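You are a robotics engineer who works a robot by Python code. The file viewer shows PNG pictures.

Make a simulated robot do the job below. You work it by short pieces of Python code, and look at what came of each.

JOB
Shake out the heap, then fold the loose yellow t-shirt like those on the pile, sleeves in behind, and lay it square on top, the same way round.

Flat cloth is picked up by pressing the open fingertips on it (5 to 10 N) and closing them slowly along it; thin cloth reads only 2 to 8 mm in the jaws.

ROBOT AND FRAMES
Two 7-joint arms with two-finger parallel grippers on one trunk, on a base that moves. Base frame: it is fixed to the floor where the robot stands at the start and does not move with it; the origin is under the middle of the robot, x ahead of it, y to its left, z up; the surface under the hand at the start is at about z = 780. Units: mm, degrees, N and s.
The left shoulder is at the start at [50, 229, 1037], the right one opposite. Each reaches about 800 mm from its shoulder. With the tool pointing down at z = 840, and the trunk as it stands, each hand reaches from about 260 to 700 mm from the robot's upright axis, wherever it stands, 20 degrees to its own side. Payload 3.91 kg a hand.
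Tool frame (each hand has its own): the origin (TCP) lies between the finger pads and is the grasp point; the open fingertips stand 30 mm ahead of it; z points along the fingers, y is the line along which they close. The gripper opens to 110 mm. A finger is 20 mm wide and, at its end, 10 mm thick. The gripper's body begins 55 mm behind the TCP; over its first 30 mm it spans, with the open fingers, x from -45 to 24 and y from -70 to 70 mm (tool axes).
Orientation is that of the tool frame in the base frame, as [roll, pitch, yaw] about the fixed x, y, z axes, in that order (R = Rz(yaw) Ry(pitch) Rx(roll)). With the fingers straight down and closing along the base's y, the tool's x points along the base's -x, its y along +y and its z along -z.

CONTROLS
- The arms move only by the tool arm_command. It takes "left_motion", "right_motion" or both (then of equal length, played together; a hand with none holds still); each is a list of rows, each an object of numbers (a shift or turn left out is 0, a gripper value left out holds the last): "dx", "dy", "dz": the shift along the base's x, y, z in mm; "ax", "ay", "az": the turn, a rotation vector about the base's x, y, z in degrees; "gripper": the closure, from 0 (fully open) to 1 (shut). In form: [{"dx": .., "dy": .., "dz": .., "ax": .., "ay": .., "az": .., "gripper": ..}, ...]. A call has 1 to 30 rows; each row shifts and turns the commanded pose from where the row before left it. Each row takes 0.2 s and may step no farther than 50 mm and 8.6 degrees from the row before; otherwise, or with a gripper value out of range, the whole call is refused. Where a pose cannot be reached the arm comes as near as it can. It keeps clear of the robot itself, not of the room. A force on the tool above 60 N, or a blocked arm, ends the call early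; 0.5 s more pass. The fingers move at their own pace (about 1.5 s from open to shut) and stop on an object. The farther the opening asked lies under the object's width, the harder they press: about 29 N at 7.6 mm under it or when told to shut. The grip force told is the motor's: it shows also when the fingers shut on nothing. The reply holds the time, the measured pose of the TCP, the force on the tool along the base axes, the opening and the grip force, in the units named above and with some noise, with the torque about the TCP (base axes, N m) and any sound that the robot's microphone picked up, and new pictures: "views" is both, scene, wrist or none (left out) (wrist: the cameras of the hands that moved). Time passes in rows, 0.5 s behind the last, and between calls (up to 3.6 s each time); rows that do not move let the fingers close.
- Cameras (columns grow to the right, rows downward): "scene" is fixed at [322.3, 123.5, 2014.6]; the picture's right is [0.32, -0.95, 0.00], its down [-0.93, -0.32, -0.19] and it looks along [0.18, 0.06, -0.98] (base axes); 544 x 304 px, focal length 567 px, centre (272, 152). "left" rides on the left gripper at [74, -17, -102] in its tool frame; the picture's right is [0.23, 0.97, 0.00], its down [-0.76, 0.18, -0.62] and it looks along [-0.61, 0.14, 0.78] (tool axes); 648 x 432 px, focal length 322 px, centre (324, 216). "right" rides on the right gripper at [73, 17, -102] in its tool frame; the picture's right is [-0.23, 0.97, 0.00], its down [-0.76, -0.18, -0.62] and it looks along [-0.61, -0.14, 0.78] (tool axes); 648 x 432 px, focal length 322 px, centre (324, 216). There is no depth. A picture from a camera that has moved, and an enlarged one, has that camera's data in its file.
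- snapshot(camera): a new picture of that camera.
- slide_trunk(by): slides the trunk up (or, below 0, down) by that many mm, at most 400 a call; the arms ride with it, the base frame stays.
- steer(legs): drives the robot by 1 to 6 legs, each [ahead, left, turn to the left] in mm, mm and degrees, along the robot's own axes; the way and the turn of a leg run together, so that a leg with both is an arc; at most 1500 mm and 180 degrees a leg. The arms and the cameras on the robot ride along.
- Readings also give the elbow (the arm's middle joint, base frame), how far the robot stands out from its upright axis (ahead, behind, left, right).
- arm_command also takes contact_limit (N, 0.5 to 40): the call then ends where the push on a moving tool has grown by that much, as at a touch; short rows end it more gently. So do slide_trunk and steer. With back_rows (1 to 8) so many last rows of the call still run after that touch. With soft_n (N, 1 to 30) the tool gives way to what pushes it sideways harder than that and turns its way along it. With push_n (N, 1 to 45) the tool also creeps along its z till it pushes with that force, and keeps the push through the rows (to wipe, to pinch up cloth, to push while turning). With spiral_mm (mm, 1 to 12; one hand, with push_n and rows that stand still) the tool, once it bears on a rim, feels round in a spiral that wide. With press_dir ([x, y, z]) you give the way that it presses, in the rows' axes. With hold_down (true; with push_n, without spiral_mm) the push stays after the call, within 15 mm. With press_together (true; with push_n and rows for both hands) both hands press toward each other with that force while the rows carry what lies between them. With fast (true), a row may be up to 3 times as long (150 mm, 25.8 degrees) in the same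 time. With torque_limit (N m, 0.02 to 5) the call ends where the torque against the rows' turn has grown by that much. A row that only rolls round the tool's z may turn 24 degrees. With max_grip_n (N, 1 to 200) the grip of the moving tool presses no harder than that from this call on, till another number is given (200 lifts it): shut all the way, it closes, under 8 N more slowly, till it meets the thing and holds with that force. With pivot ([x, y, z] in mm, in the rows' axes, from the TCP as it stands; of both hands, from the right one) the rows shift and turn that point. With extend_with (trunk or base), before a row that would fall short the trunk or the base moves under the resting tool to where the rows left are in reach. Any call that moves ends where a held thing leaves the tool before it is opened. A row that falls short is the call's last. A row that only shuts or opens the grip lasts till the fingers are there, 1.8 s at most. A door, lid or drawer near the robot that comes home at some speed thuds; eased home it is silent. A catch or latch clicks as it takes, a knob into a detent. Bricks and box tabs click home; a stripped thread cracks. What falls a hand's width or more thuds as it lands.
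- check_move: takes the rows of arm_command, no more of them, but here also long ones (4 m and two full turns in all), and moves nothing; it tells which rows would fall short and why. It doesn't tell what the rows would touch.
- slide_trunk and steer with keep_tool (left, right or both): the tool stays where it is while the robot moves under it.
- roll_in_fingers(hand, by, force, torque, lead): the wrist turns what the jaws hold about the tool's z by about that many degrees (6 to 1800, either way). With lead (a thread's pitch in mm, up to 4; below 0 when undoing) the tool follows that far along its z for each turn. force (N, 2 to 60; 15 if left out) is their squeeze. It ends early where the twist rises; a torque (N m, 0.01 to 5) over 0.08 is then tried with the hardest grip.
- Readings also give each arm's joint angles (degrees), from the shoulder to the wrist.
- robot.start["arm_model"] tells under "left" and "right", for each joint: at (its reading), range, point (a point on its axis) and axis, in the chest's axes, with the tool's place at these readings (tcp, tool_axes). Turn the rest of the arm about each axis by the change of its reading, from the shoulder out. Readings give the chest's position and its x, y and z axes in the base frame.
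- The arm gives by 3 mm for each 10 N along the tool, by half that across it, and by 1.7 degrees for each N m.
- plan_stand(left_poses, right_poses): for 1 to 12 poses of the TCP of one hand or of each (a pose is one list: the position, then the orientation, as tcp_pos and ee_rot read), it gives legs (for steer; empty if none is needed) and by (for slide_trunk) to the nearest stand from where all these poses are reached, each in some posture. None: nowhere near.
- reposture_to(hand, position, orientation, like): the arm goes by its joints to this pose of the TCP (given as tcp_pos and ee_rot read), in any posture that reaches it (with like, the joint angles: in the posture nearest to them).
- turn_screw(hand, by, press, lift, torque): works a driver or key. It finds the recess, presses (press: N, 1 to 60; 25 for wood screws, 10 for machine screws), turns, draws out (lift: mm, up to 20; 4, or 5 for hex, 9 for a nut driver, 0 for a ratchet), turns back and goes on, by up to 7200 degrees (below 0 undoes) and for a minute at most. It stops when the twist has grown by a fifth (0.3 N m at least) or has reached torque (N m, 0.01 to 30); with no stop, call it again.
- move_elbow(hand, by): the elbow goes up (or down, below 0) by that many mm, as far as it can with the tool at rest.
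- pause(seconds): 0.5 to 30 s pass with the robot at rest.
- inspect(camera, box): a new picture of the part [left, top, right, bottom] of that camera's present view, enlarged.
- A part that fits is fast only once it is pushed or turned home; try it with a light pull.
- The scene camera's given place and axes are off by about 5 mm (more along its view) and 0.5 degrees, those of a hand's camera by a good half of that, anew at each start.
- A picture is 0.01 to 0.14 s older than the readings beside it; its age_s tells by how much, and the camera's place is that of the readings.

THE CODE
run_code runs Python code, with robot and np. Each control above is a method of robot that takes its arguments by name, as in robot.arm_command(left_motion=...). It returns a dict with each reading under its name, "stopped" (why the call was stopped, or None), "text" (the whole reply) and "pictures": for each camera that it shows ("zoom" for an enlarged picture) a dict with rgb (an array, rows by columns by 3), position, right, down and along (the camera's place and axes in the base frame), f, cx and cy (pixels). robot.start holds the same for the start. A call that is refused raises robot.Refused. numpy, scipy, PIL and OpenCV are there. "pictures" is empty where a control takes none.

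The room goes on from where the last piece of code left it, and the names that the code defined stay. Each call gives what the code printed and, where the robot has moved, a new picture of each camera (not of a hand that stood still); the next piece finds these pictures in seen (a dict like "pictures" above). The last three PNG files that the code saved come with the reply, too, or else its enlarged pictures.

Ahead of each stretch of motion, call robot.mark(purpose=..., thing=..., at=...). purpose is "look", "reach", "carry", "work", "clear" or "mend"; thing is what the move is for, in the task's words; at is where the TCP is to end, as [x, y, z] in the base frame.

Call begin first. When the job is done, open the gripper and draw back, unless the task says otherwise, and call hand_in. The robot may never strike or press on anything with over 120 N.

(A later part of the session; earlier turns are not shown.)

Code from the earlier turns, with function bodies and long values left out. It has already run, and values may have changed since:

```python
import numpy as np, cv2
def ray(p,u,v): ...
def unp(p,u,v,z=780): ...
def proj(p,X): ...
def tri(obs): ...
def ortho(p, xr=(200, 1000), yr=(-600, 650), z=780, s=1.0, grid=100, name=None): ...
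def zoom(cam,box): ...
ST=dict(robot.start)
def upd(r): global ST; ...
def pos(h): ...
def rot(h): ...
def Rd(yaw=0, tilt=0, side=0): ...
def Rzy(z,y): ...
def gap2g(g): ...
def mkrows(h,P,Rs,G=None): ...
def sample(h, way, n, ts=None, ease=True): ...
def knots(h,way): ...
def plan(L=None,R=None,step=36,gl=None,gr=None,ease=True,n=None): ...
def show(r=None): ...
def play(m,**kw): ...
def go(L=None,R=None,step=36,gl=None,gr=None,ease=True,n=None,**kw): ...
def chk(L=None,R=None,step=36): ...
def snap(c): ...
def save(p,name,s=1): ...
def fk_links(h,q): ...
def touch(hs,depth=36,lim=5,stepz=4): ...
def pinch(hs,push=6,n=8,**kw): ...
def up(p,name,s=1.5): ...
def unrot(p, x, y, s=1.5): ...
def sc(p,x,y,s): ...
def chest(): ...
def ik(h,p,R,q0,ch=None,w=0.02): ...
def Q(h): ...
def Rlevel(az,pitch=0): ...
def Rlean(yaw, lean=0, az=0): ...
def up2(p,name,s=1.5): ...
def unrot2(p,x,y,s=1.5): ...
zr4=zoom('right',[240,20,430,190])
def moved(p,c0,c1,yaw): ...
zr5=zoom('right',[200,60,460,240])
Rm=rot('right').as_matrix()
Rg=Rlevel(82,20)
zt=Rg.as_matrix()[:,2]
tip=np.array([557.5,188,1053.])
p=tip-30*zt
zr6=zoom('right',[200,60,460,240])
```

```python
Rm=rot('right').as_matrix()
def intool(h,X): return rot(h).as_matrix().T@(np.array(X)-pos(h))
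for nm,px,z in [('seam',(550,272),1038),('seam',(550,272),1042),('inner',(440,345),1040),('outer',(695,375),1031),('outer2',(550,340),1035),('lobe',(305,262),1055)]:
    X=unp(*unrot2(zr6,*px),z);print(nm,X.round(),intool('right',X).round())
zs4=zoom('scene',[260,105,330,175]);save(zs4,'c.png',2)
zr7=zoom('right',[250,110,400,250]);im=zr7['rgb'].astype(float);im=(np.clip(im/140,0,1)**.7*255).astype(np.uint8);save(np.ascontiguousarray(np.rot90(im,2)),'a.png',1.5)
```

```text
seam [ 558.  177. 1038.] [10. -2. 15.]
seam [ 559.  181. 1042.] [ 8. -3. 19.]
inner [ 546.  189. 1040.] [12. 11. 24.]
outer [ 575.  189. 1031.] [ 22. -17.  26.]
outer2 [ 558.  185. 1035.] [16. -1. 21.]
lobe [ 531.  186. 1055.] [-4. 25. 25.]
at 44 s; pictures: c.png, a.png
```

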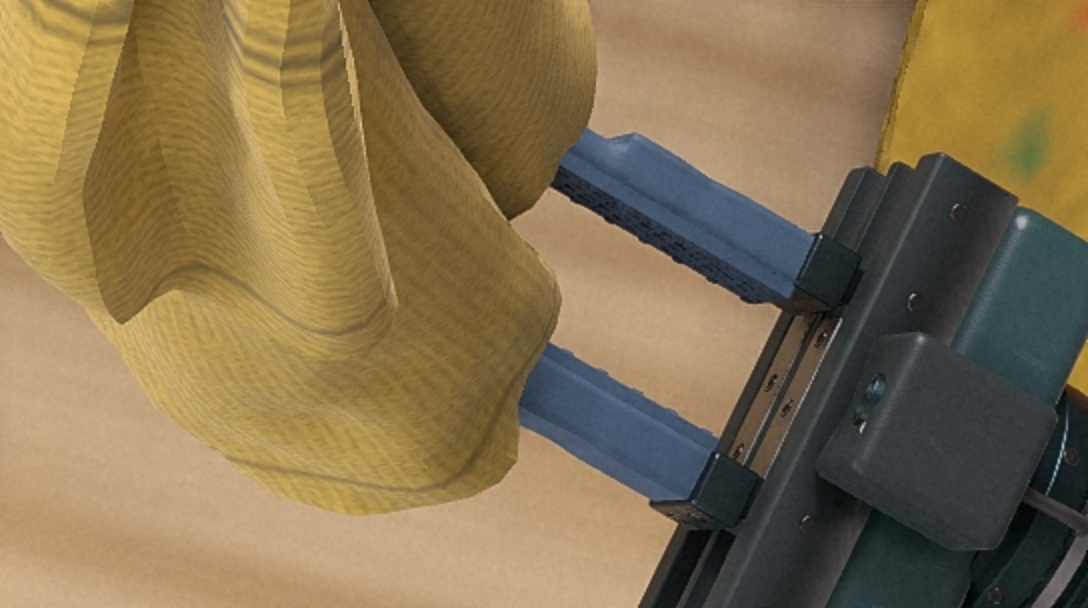

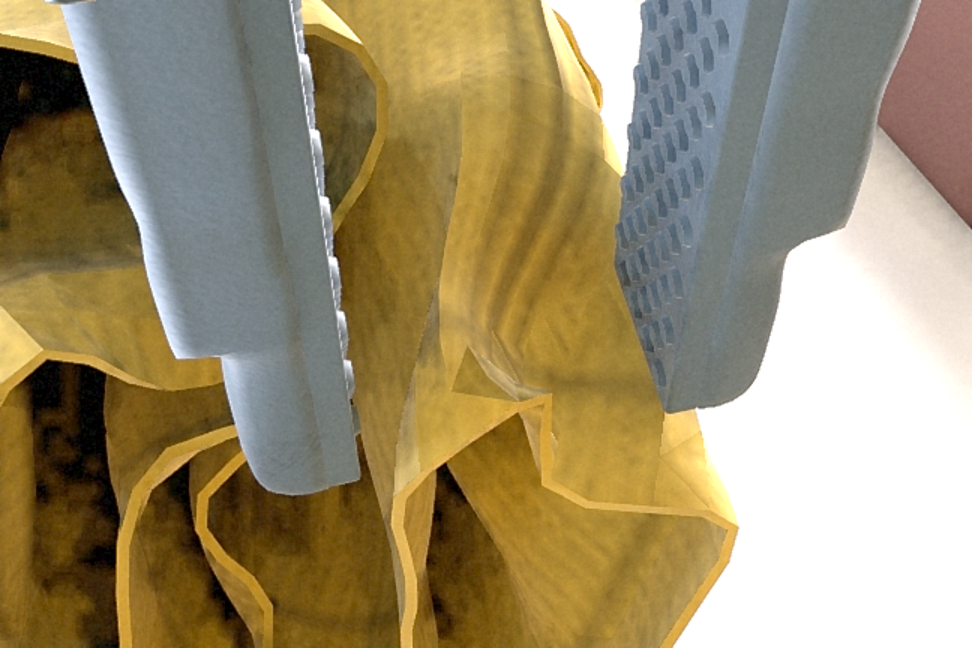

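```python
robot.mark(purpose='reach',thing='hem corner of the t-shirt',at=[562,169,1046])
Rm=rot('right').as_matrix()
p1=pos('right')-Rm[:,1]*7.5;p2=p1+Rm[:,2]*10
go(R=[(p1,None),(p2,None)],gr=gap2g(46),step=5)
zr7=zoom('right',[230,90,430,230]);im=zr7['rgb'].astype(float);im=(np.clip(im/140,0,1)**.7*255).astype(np.uint8);save(np.ascontiguousarray(np.rot90(im,2)),'a.png',1.5)
pinch(['right'],push=None,n=5);upd(robot.pause(seconds=.6));show()
zr7=zoom('right',[230,90,430,230]);im=zr7['rgb'].astype(float);im=(np.clip(im/140,0,1)**.7*255).astype(np.uint8);save(np.ascontiguousarray(np.rot90(im,2)),'b.png',1.5)
```

```text
| right joints allow a turn about the tool's z of: [140.0, -240.0]
| right joints allow a turn about the tool's z of: [140.0, -240.0]
L p[504.4, 224.7, 1450.0] r[-145.8, 5.4, -138.1] F[-0.3, 0.0, -0.3] gap 4.4 gf 29.6 el[204.1, 383.0, 1419.0] q[-33.5, 146.7, 70.9, 56.4, 131.3, -92.7, 69.2]
R p[563.0, 168.3, 1045.7] r[0.2, 70.2, 82.5] F[0.6, -1.9, -0.5] gap 2.6 gf 23.4 el[335.0, -209.0, 1077.1] q[67.2, -0.1, -92.6, 45.5, 31.9, 50.0, 43.9]
t 48.7 stop None chest [0.1, -0.0, 1198.0] out [610.0, 300.0, 450.0, 300.0]
at 49 s; pictures: scene, right, a.png, b.png
```

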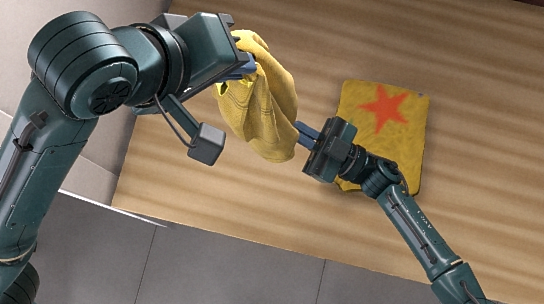

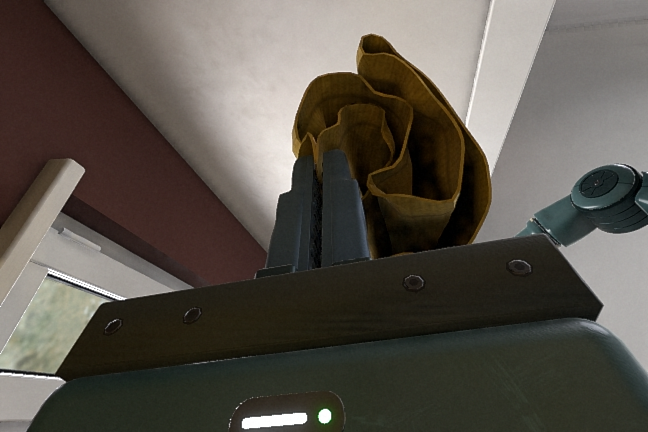

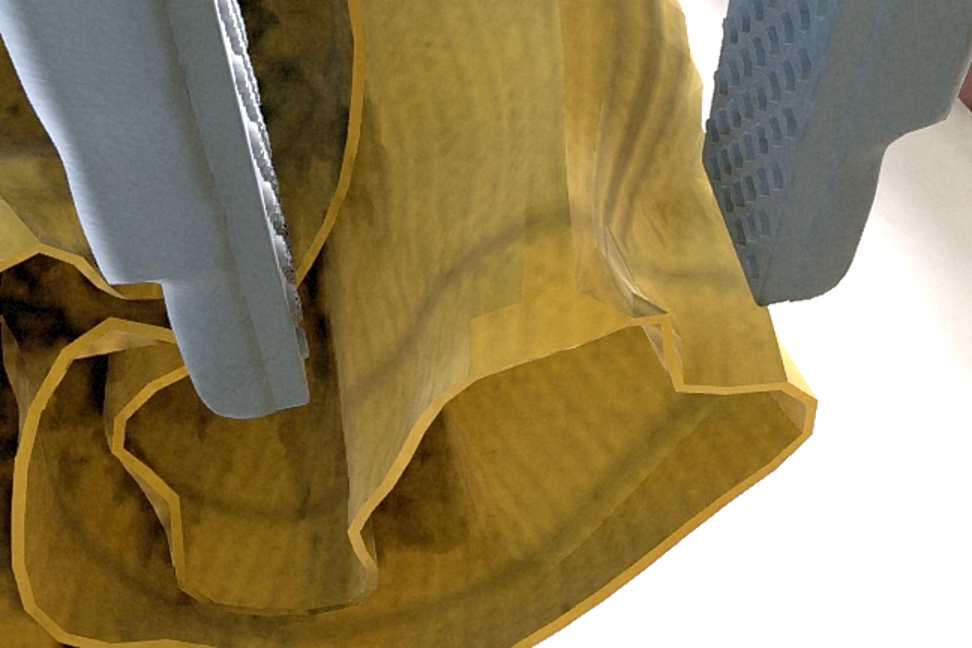

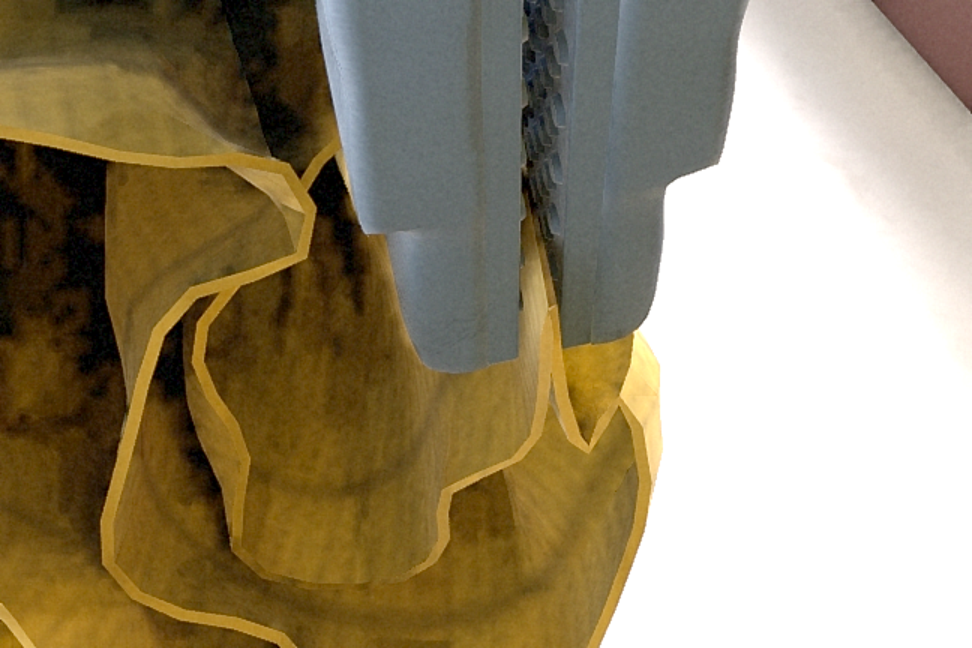

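```python
Rh=Rd(90,35)
Rw=[([520,60,1150],Rd(88,75)),([490,10,1300],Rd(90,50)),([470,10,1400],Rh)]
Lw=[([505,250,1400],Rlean(25,35,-45)),([510,260,1280],Rlean(10,35,-55)),([500,230,1170],Rlean(0,35,-60))]
q=Q('right');ql=Q('left')
for a_,b_ in zip(Rw,Lw):
    q,e,el=ik('right',*a_,q);ql,e2,el2=ik('left',*b_,ql);print(q,e,el,'|',ql,e2,el2,np.linalg.norm(np.array(a_[0])-b_[0]).round())
chk(L=Lw,R=Rw)
```

```text
[ 112.   23. -123.   85.   26.   35.   76.] 0.0 [ 325. -336. 1296.] | [-37. 137.  72.  68. 130. -89.  55.] 0.0 [ 199.  425. 1387.] 314.0
[ 140.   19. -129.   77.    2.   59.  117.] 0.0 [ 251. -318. 1418.] | [-46. 125.  71.  85. 128. -78.  40.] 0.0 [ 195.  471. 1328.] 252.0
[ 147.    6. -130.   52.   -1.   86.  127.] 0.0 [ 230. -246. 1451.] | [-55. 120.  68.  99. 123. -64.  34.] 0.0 [ 196.  488. 1290.] 320.0
every row is in reach
at 49 s; pictures: scene
```

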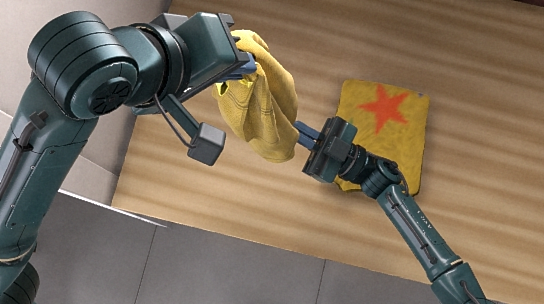

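```python
robot.mark(purpose='work',thing='shake out the heap',at=[470,10,1400])
go(L=Lw,R=Rw,step=32,gl=1.0,gr=1.0);show()
```

```text
| left joints allow a turn about the tool's z of: [210.0, -160.0] right joints allow a turn about the tool's z of: [50.0, -320.0]
L p[500.1, 229.9, 1169.5] r[-148.4, 16.7, -175.4] F[-0.1, 0.4, 0.1] gap 4.3 gf 29.4 el[192.1, 485.0, 1301.9] q[-50.6, 121.2, 61.4, 99.0, 125.9, -61.2, 31.9]
R p[469.0, 9.9, 1400.2] r[-179.7, 35.1, -90.1] F[-0.3, 0.3, -0.4] gap 2.6 gf 23.5 el[234.8, -254.9, 1446.1] q[145.3, 7.8, -124.8, 52.3, -6.5, 86.0, 129.9]
t 52.1 stop None chest [-0.0, -0.0, 1197.8] out [530.0, 300.0, 560.0, 330.0]
at 52 s; pictures: scene, right, left
```

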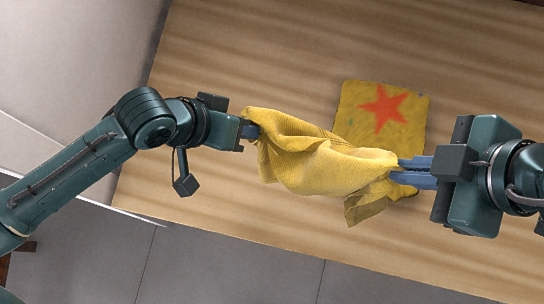

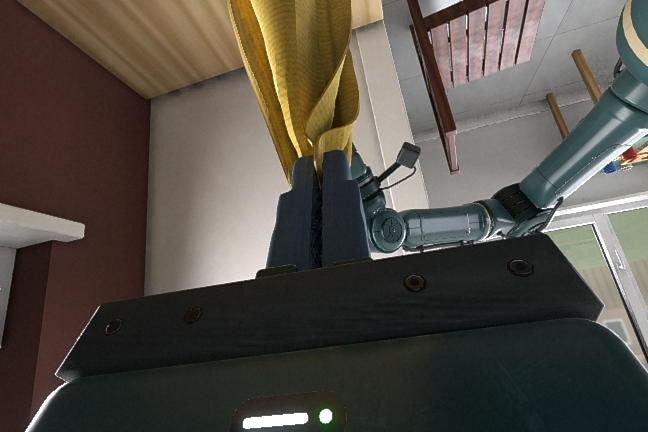

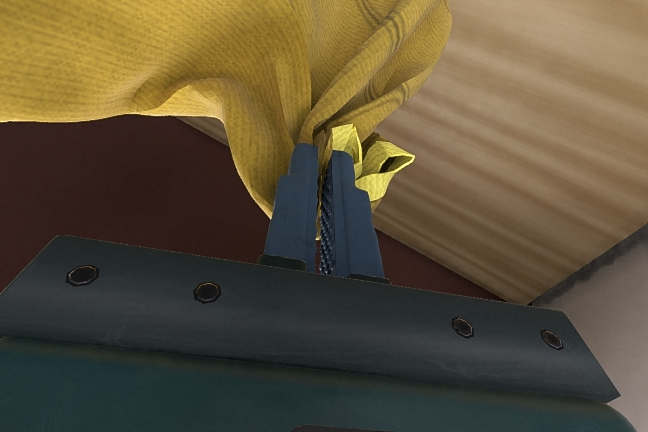

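```python
robot.mark(purpose='clear',thing='collar of the t-shirt',at=[470,290,1215])
play({'left_motion':[dict(gripper=gap2g(30))]})
go(L=[([470,290,1215],None)],gl=gap2g(60),step=25);upd(robot.pause(seconds=1.5));show()
```

```text
| left joints allow a turn about the tool's z of: [210.0, -160.0]
| left joints allow a turn about the tool's z of: [200.0, -170.0]
L p[469.8, 289.7, 1215.5] r[-148.5, 16.7, -175.3] F[0.1, 0.2, 0.0] gap 60.3 gf 0.1 el[152.0, 507.1, 1293.0] q[-42.9, 113.4, 62.1, 97.3, 127.9, -73.5, 27.9]
R p[469.0, 10.0, 1400.1] r[-179.7, 35.2, -90.0] F[-0.1, 0.1, -0.6] gap 2.6 gf 23.0 el[234.9, -254.9, 1444.8] q[145.3, 7.9, -124.8, 52.3, -6.5, 86.0, 129.9]
t 55.9 stop None chest [-0.0, -0.0, 1197.7] out [530.0, 300.0, 570.0, 330.0]
at 56 s; pictures: scene, left
```

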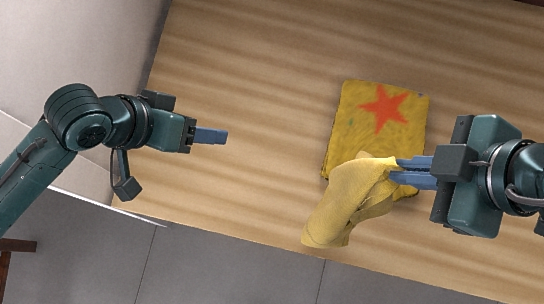

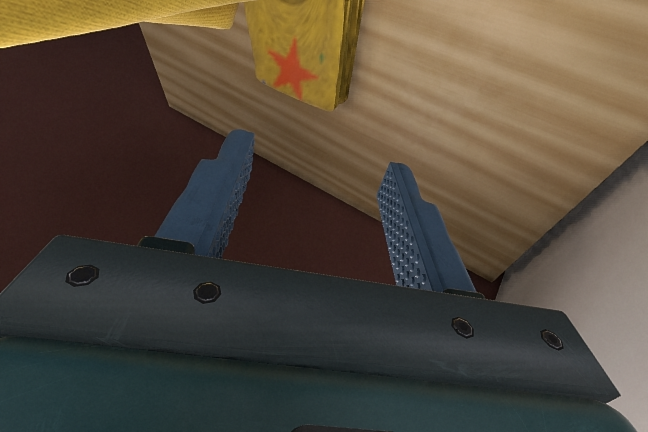

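```python
zs=zoom('scene',[290,135,430,260]);save(zs,'c.png',2)
zl=zoom('left',[0,0,260,120]);save(zl,'b.png',1.5)
save(snap('right'),'a.png',1.5)
```

```text
at 60 s; pictures: c.png, b.png, a.png
```

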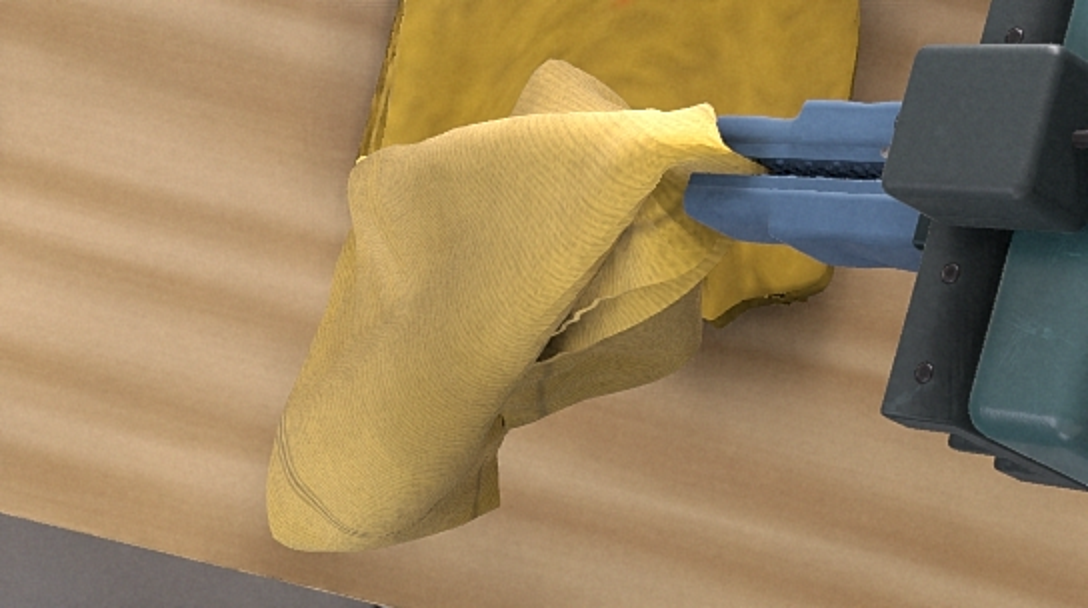

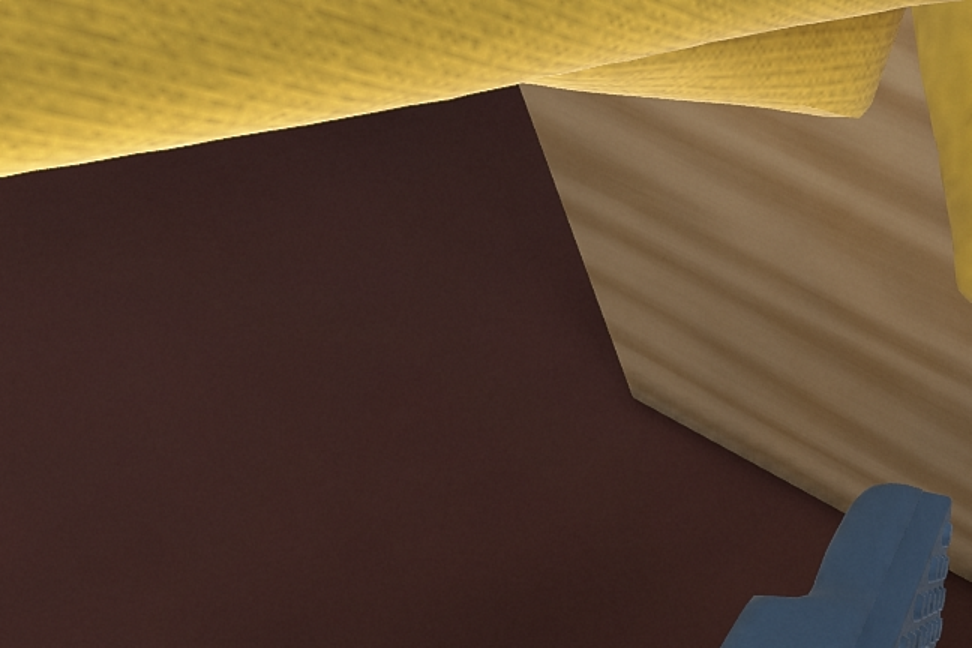

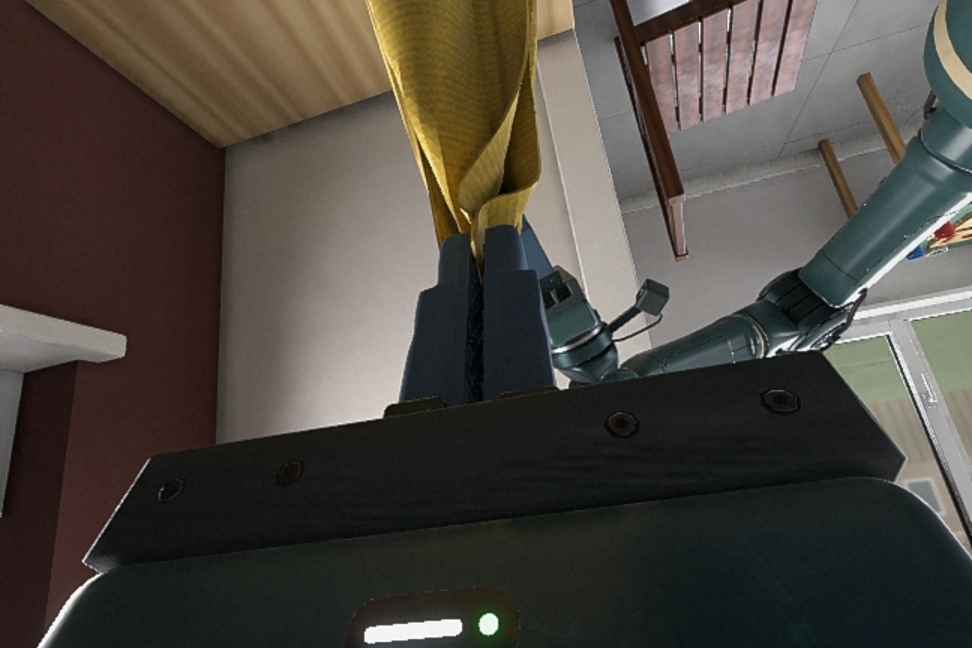

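```python
zb=zoom('scene',[200,240,340,304]);im=(np.clip(zb['rgb']/160,0,1)**.6*255).astype(np.uint8);save(im,'c.png',2)
S=snap('scene')
for z in (0,150,300,600): print(z,unp(S,235,298,z).round(),unp(S,280,302,z).round(),unp(S,330,303,z).round(),unp(S,400,303,z).round())
for uv in [(156,226),(137,303),(325,260),(317,303)]: print(unp(S,*uv,0).round())
```

```text
0 [166. 205.   0.] [203.  54.   0.] [ 256. -110.    0.] [ 333. -338.    0.]
150 [178. 199. 150.] [212.  59. 150.] [260. -92. 150.] [ 332. -303.  150.]
300 [189. 193. 300.] [221.  64. 300.] [265. -75. 300.] [ 331. -269.  300.]
600 [213. 181. 600.] [239.  75. 600.] [275. -40. 600.] [ 330. -200.  600.]
[309. 551.   0.]
[ 42. 519.   0.]
[388. -49.   0.]
[241. -68.   0.]
at 60 s; pictures: c.png
```

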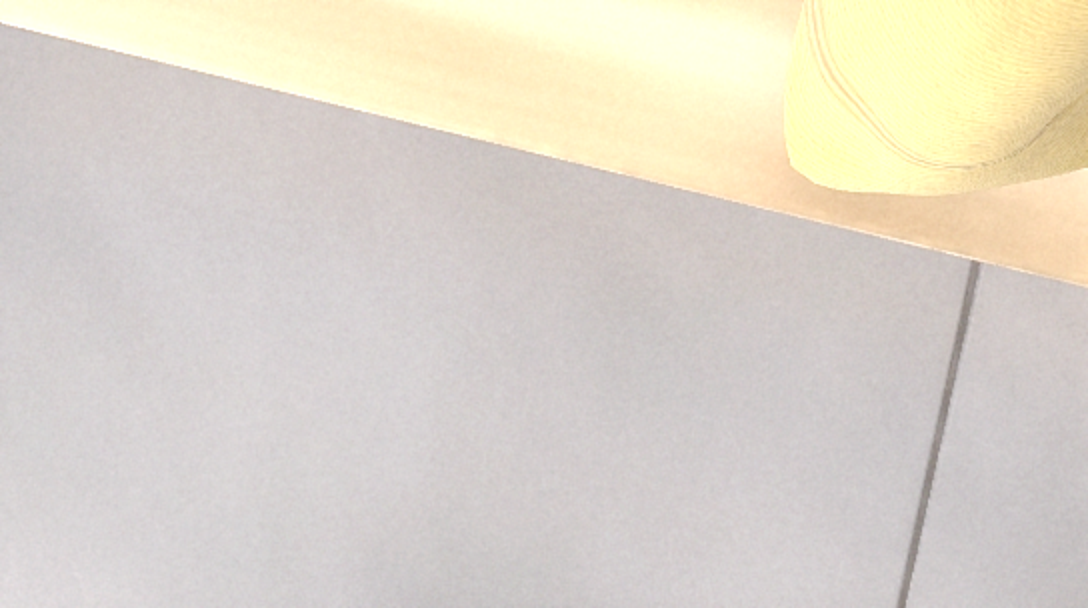

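```python
robot.mark(purpose='carry',thing='loose yellow t-shirt',at=[565,-285,1400])
r=upd(robot.steer(legs=[[80,-340,5]]));print(r['stopped'],ST['robot x, y, heading']);upd(robot.pause(seconds=1.0));show()
```

```text
None [95.8, -333.4, 5.2]
L p[537.8, -4.4, 1215.4] r[-148.5, 16.7, -170.4] F[0.2, 0.2, 0.1] gap 60.3 gf 0.1 el[201.9, 184.1, 1292.9] q[-42.9, 113.4, 62.1, 97.3, 127.8, -73.5, 27.9]
R p[560.7, -282.9, 1400.2] r[-179.7, 35.2, -85.1] F[-0.1, 0.5, -1.1] gap 2.6 gf 23.5 el[351.1, -568.0, 1445.0] q[145.3, 7.9, -124.8, 52.3, -6.5, 85.9, 129.9]
t 64.9 stop None chest [94.6, -333.8, 1197.7] out [530.0, 300.0, 570.0, 330.0]
at 65 s; pictures: scene, right, left
```

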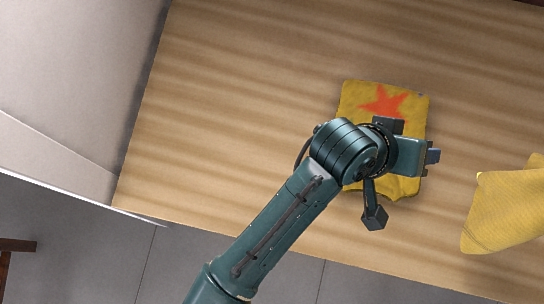

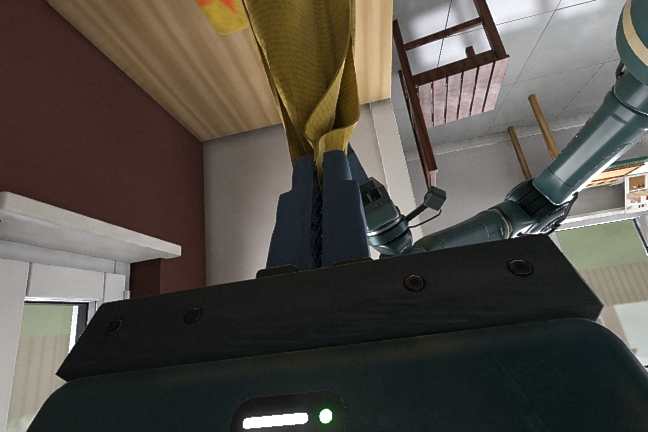

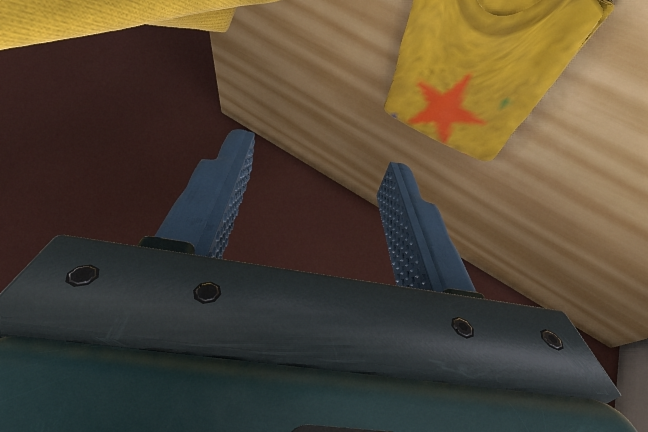

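```python
R_=Rlevel(-72,-12);p=np.array([455,-70,1010.])
for q0 in ([50,40,-60,90,130,-30,70],[70,40,-90,90,20,40,-90],[70,40,-90,90,-20,40,90],[70,40,-90,90,100,-30,-60]):
    print(ik('left',p,R_,q0))
# what the later, downward poses need
for q0 in ([120,30,-100,70,130,-90,-60],[120,30,-100,70,-50,90,120]):
    print(ik('left',[600,-180,1200],Rd(-85,10),q0),ik('left',[600,-180,820],Rd(-85,10),q0,ch=(np.array([95,-334,1037.]),chest()[1])))
```

```text
(array([ -2.,  73., -15., 112., 150., -50., -92.]), 0.0, array([ 115.,  195., 1103.]))
(array([  81.,   84., -109.,  112.,   -4.,   45.,   66.]), 0.1, array([ 148.,  208., 1183.]))
(array([ 64.,  84., -91., 112.,  -7.,  45.,  68.]), 0.0, array([ 144.,  208., 1175.]))
(array([  18.,   82.,  -42.,  112.,  163.,  -47., -103.]), 0.1, array([ 131.,  205., 1147.]))
(array([ 122.,   25., -107.,   74.,  125.,  -89.,  -44.]), 0.0, array([ 361.,   35., 1346.])) (array([ 103.,   28., -115.,   85.,  110.,  -65.,  -40.]), 0.0, array([ 389.,   52., 1093.]))
(array([ 122.,   25., -107.,   74.,  -55.,   89.,  136.]), 0.0, array([ 361.,   35., 1346.])) (array([ 103.,   28., -115.,   85.,  -70.,   65.,  140.]), 0.0, array([ 389.,   52., 1093.]))
at 65 s; pictures: none, as the robot has not moved
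```

```python
def repost(h,p,R_,q):
    r=upd(robot.reposture_to(hand=h,position=[float(x) for x in p],orientation=R_.as_euler('xyz',degrees=True).tolist(),like=[float(x) for x in q]))
    if r['stopped']: print('STOPPED',r['stopped'])
    return r
robot.mark(purpose='reach',thing='sleeve of the t-shirt',at=p.tolist())
repost('left',p,R_,[64,78,-91,112,-7,45,68]);show()
LA=snap('left');up2(LA,'a.png')
zs=zoom('scene',[430,140,544,270]);save(zs,'c.png',2)
```

```text
L p[455.2, -70.3, 1009.7] r[-179.7, 78.2, 108.1] F[-0.1, 1.2, 0.1] gap 60.3 gf 0.1 el[143.1, 208.0, 1170.9] q[56.9, 84.0, -83.6, 112.0, -7.8, 45.6, 69.2]
R p[560.8, -282.8, 1400.1] r[-179.7, 35.2, -85.1] F[-0.3, 0.3, -1.0] gap 2.6 gf 23.6 el[351.0, -567.1, 1445.2] q[145.3, 7.9, -124.8, 52.3, -6.5, 86.0, 129.9]
t 70.5 stop None chest [94.7, -333.8, 1197.6] out [530.0, 300.0, 600.0, 330.0]
at 70 s; pictures: scene, left, a.png, c.png
```

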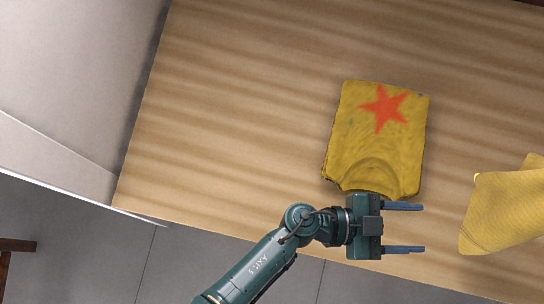

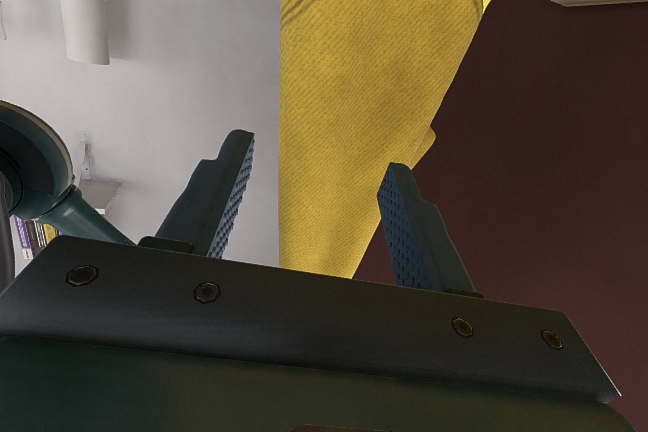

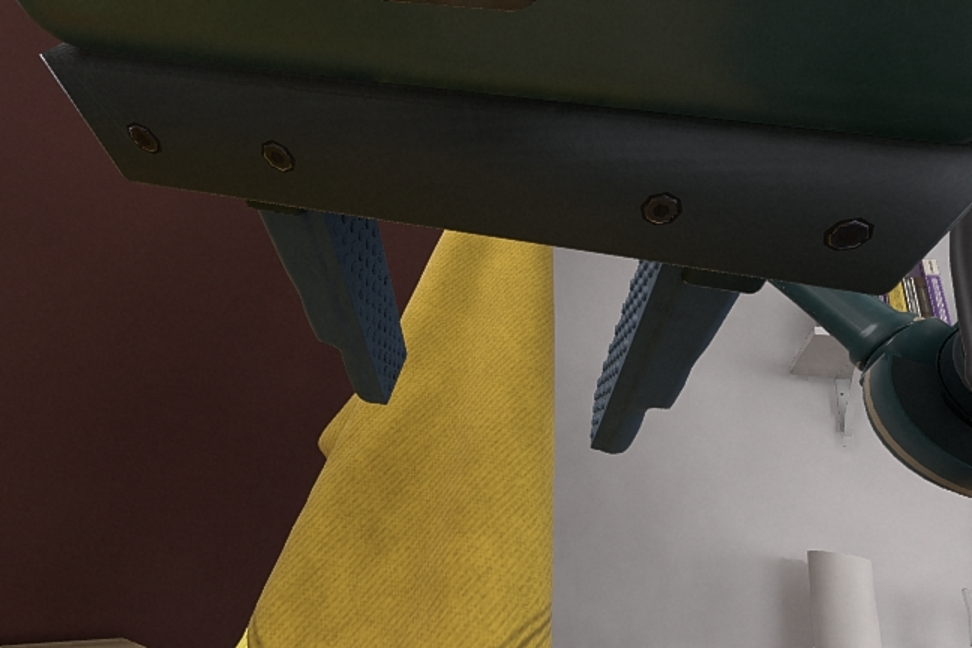

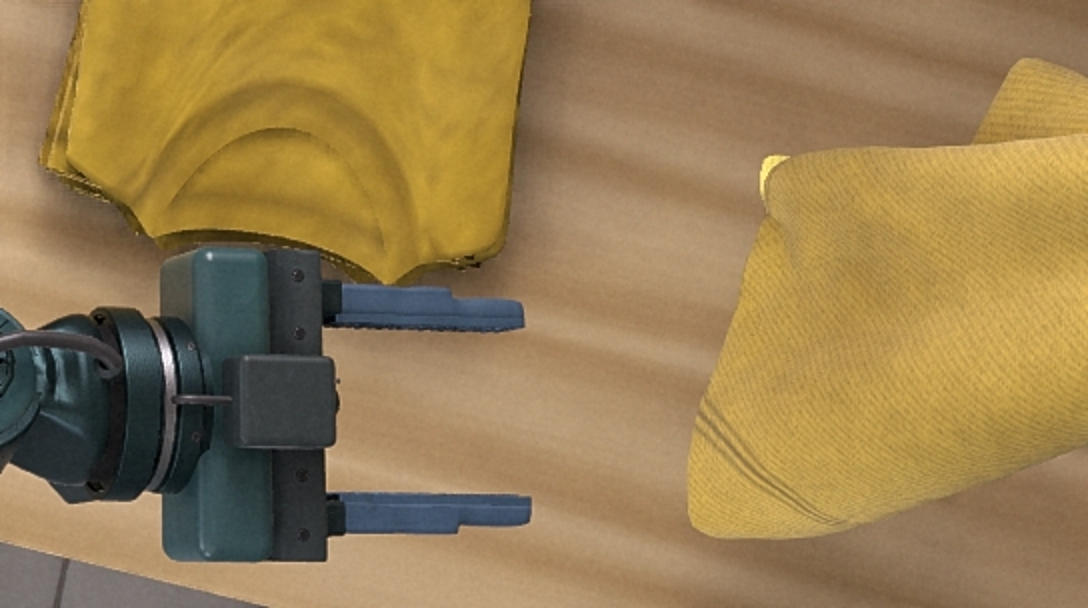

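```python
for yaw,lean,az,p_ in [(50,35,50,[590,-290,1440]),(50,35,95,[590,-290,1440]),(40,45,40,[620,-300,1460]),(20,45,20,[640,-320,1460]),(5,45,5,[650,-330,1460]),(30,60,30,[640,-320,1480])]:
    print(yaw,lean,az,ik('right',p_,Rlean(yaw,lean,az),Q('right')))
print(tri([unrot2(LA,255,625),sc(zs,770,160,2)]),tri([unrot2(LA,525,630),sc(zs,740,455,2)]))
```

```text
50 35 50 (array([ 157.,    1., -139.,   53.,   -9.,   75.,  168.]), 0.0, array([ 297., -537., 1478.]))
50 35 95 (array([ 136.,   -7., -129.,   13.,   -3.,  108.,  171.]), 0.1, array([ 382., -488., 1408.]))
40 45 40 (array([ 160.,    0., -146.,   56.,   -5.,   63.,  171.]), 3.5, array([ 283., -538., 1484.]))
20 45 20 (array([ 156.,    0., -146.,   47.,  -11.,   69.,  171.]), 55.9, array([ 306., -535., 1473.]))
5 45 5 (array([ 138.,  -14., -146.,    3.,  -27.,   96.,  171.]), 82.3, array([ 369., -454., 1406.]))
30 60 30 (array([ 164.,    7., -146.,   66.,   -8.,   43.,  171.]), 26.0, array([ 269., -575., 1490.]))
(array([ 613.73106527, -204.80093819,  902.41451686]), [array([0.8, 0.1]), array([0.3, 0.7])]) (array([ 479.20332271, -215.55412385,  935.44017014]), [array([8.9, 3.1]), array([-0.2,  7.9])])
at 70 s; pictures: none, as the robot has not moved
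```

```python
Rw=[([590,-290,1450],Rlean(58,40,58))];Lw=[([450,-80,985],Rlevel(-55,-25))]
print(ik('right',*Rw[0],Q('right')),ik('left',*Lw[0],Q('left')))
r=chk(L=Lw,R=Rw)
if 'every row is in reach' in r['text']:
    robot.mark(purpose='reach',thing='sleeve of the t-shirt',at=[450,-80,985])
    go(L=Lw,R=Rw,step=22);upd(robot.pause(seconds=1.5));show()
    LB=snap('left');up2(LB,'a.png')
    zs=zoom('scene',[430,120,544,260]);save(zs,'c.png',2)
```

```text
(array([ 156.,    5., -136.,   54.,   -7.,   72.,  160.]), 0.0, array([ 304., -557., 1475.])) (array([ 57.,  89., -86., 127., -31.,  17.,  95.]), 0.0, array([ 119.,  209., 1186.]))
every row is in reach
| left joints allow a turn about the tool's z of: [270.0, -70.0] right joints allow a turn about the tool's z of: [10.0, -350.0]
L p[450.5, -79.7, 986.2] r[179.7, 64.7, 124.8] F[0.1, 0.5, 0.0] gap 60.3 gf 0.0 el[118.9, 208.9, 1186.0] q[58.0, 89.3, -86.4, 127.1, -32.8, 17.2, 96.8]
R p[589.8, -290.2, 1450.0] r[-179.8, 40.0, -122.0] F[-0.4, 0.3, -0.9] gap 2.6 gf 23.5 el[310.0, -564.0, 1471.0] q[154.6, 6.3, -131.5, 54.0, -12.7, 72.5, 162.6]
t 74.6 stop None chest [94.6, -333.8, 1197.3] out [540.0, 300.0, 600.0, 320.0]
at 75 s; pictures: scene, right, left, a.png, c.png
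```

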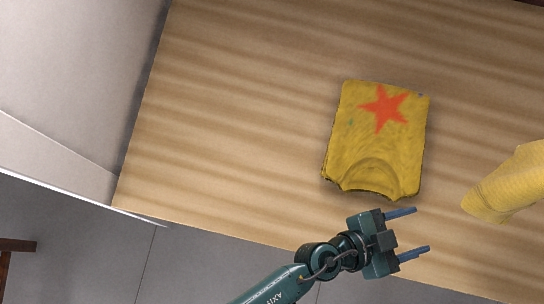

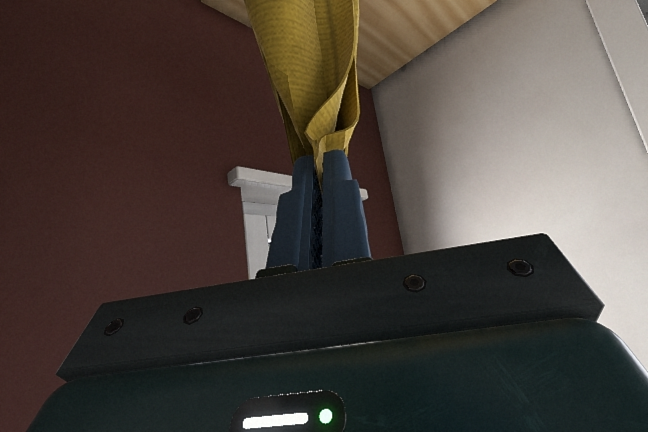

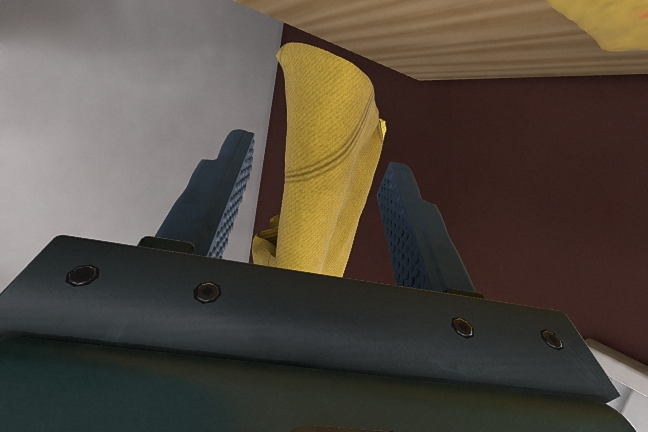

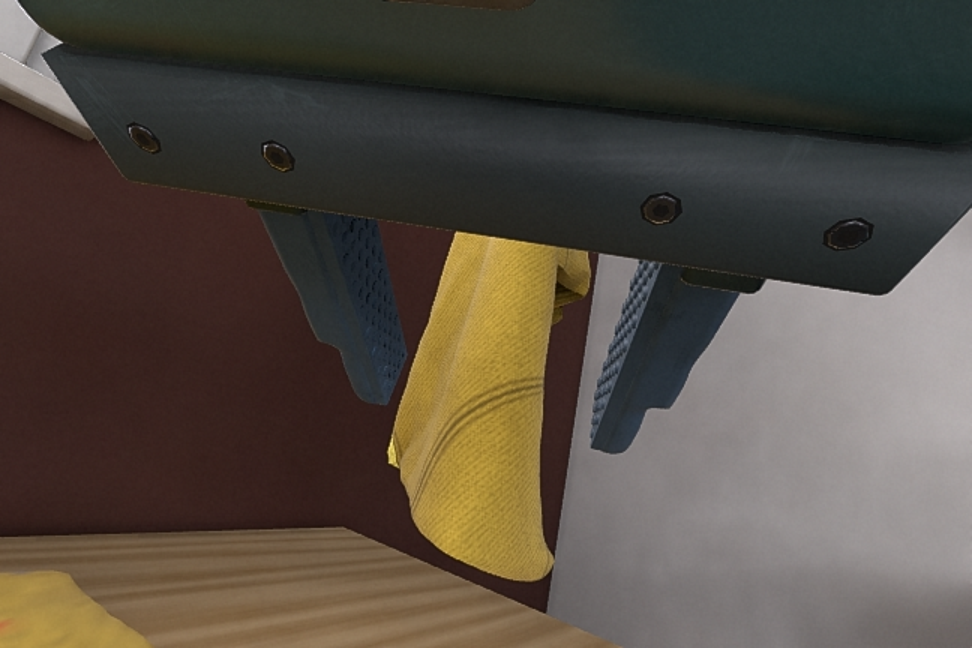

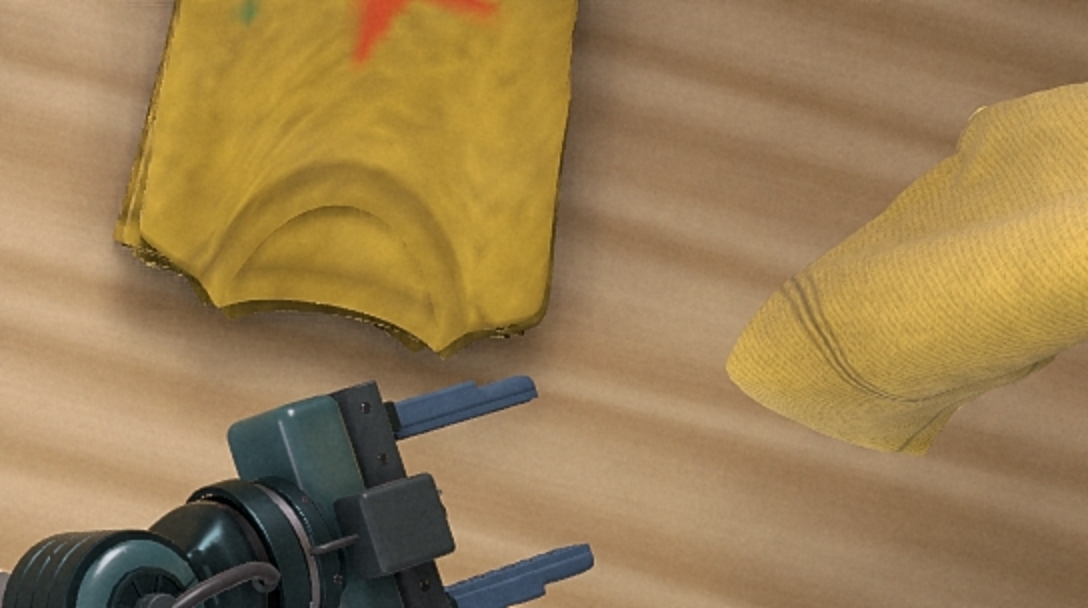

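```python
zl2=zoom('left',[240,25,420,200]);up2(zl2,'a.png')
zs2=zoom('scene',[450,160,530,235]);save(zs2,'c.png',2)
```

```text
at 75 s; pictures: a.png, c.png
```

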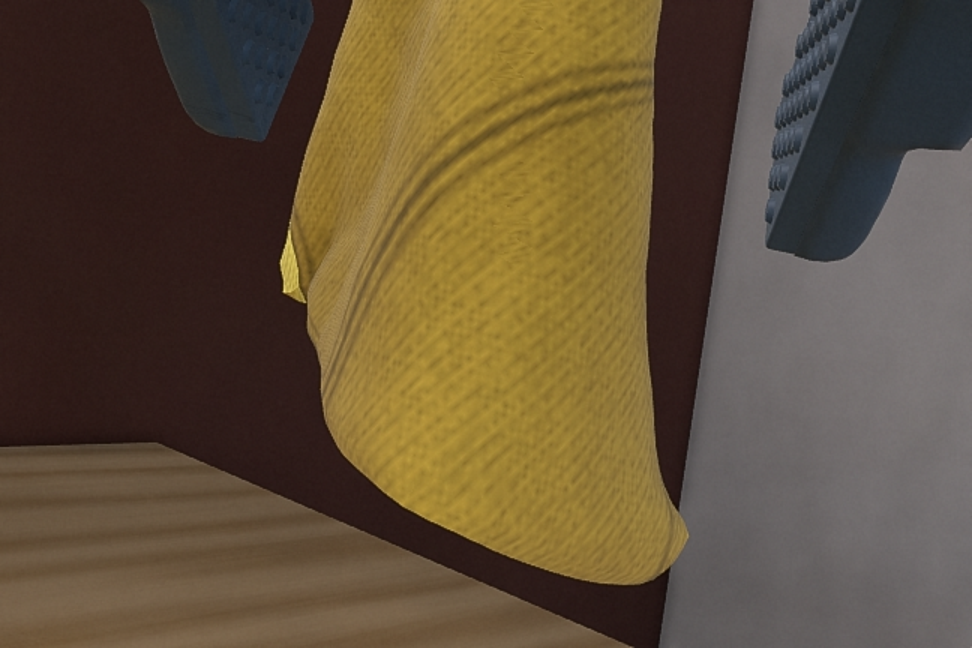

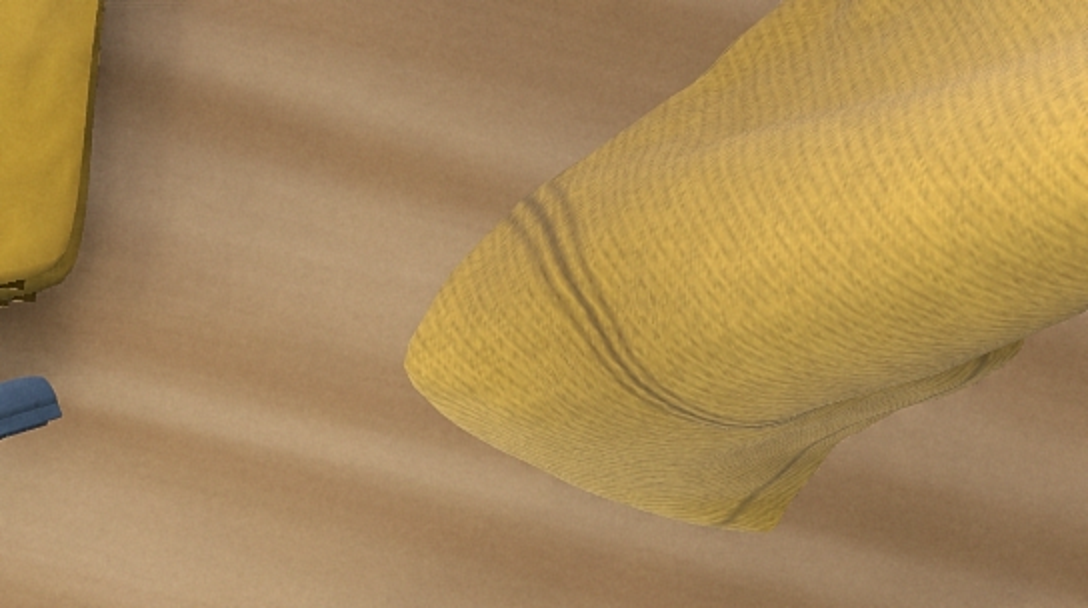

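```python
print('cuff top',tri([unrot2(zl2,688,537),sc(zs2,776,530,2)]))
print('shoulder',tri([unrot2(zl2,325,385),sc(zs2,528,205,2)]))
print('collar',tri([unrot2(zl2,284,280),sc(zs,980,106,2)]))
# match the lower edge between both views by epipolar distance
edgeL=[(325,410),(345,455),(380,490),(420,515),(480,545),(540,570),(600,583),(650,581),(675,560)]
E=np.array([(528,205),(480,240),(440,290),(415,335),(404,368),(412,388),(450,418),(520,458),(600,495),(680,520),(776,530)],float)
t=np.linspace(0,len(E)-1,200);Ed=np.stack([np.interp(t,np.arange(len(E)),E[:,i]) for i in (0,1)],1)
for e in edgeL:
    res=[tri([unrot2(zl2,*e),sc(zs2,*f,2)]) for f in Ed];k=np.argmin([np.linalg.norm(r[1][0]) for r in res]);print(e,Ed[k].round(),res[k][0].round(),res[k][1][0])
```

```text
cuff top (array([ 538.68913592, -288.73492335,  889.42050056]), [array([-3.4, -0.9]), array([-0.9, -2.7])])
shoulder (array([ 592.06281585, -202.36271032,  912.19153742]), [array([-9.7, -1.4]), array([-4.3, -6.4])])
collar (array([ 693.43969083, -262.5693947 ,  923.84175999]), [array([-1.1, -0.2]), array([-0.4, -0.5])])
(325, 410) [528. 205.] [ 593. -205.  906.] [-8.3 -1.2]
(345, 455) [516. 214.] [ 590. -208.  897.] [ 0.1 -0. ]
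(380, 490) [433. 302.] [ 563. -194.  897.] [-0.2 -0.1]
(420, 515) [408. 357.] [ 548. -192.  897.] [ 0.1 -0. ]
(480, 545) [436. 407.] [ 539. -202.  893.] [0.2 0. ]
(540, 570) [498. 445.] [ 536. -221.  888.] [0.2 0. ]
(600, 583) [575. 483.] [ 534. -242.  884.] [-0.3 -0.1]
(650, 581) [655. 512.] [ 534. -263.  883.] [-0.2 -0.1]
(675, 560) [708. 523.] [ 535. -274.  886.] [-0.2 -0.1]
at 75 s; pictures: none, as the robot has not moved
```

```python
ch=(chest()[0]+[0,0,80],chest()[1])
q=Q('right')
Rw=[([575,-315,1530],Rlean(110,30,50)),([570,-330,1530],Rlean(180,24,45)),([570,-335,1530],Rlean(240,24,45))]
for w in Rw:
    q,e,el=ik('right',*w,q,ch=ch);print(q,e,el)
Lw=[([520,-60,1010],Rlevel(-70,-15))]
print(ik('left',*Lw[0],Q('left'),ch=ch))
robot.mark(purpose='carry',thing='loose yellow t-shirt',at=[570,-335,1530])
upd(robot.slide_trunk(by=80))
r=chk(L=Lw,R=Rw)
if 'every row is in reach' in r['text']:
    go(L=Lw,R=Rw,step=40);upd(robot.pause(seconds=2));show()
    LB=snap('left');up2(LB,'a.png')
    zs=zoom('scene',[430,120,544,260]);save(zs,'c.png',2)
```

```text
[ 153.    6. -125.   50.  -24.   86.  114.] 0.0 [ 315. -560. 1549.]
[ 149.    6. -116.   45.  -35.   96.   45.] 0.0 [ 331. -556. 1540.]
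[ 146.    8. -108.   46.  -43.   98.  -12.] 0.0 [ 342. -565. 1532.]
(array([ 48.,  69., -77.,  92., -14.,  47.,  69.]), 0.0, array([ 199.,  188., 1193.]))
every row is in reach
| left joints allow a turn about the tool's z of: [270.0, -130.0] right joints allow a turn about the tool's z of: [190.0, -160.0]
L p[519.9, -59.6, 1011.1] r[179.6, 75.3, 109.6] F[-0.2, 0.4, 0.0] gap 60.3 gf 0.1 el[207.1, 190.0, 1208.1] q[56.7, 69.3, -88.3, 92.2, -7.4, 47.0, 64.2]
R p[569.7, -334.1, 1529.9] r[173.3, -23.0, 61.4] F[-0.4, 0.5, -0.8] gap 2.6 gf 23.5 el[352.0, -567.1, 1524.9] q[143.6, 8.4, -100.4, 46.1, -49.5, 100.1, -9.8]
t 85.1 stop None chest [94.8, -333.5, 1277.4] out [520.0, 300.0, 570.0, 320.0]
at 86 s; pictures: scene, right, left, a.png, c.png
```

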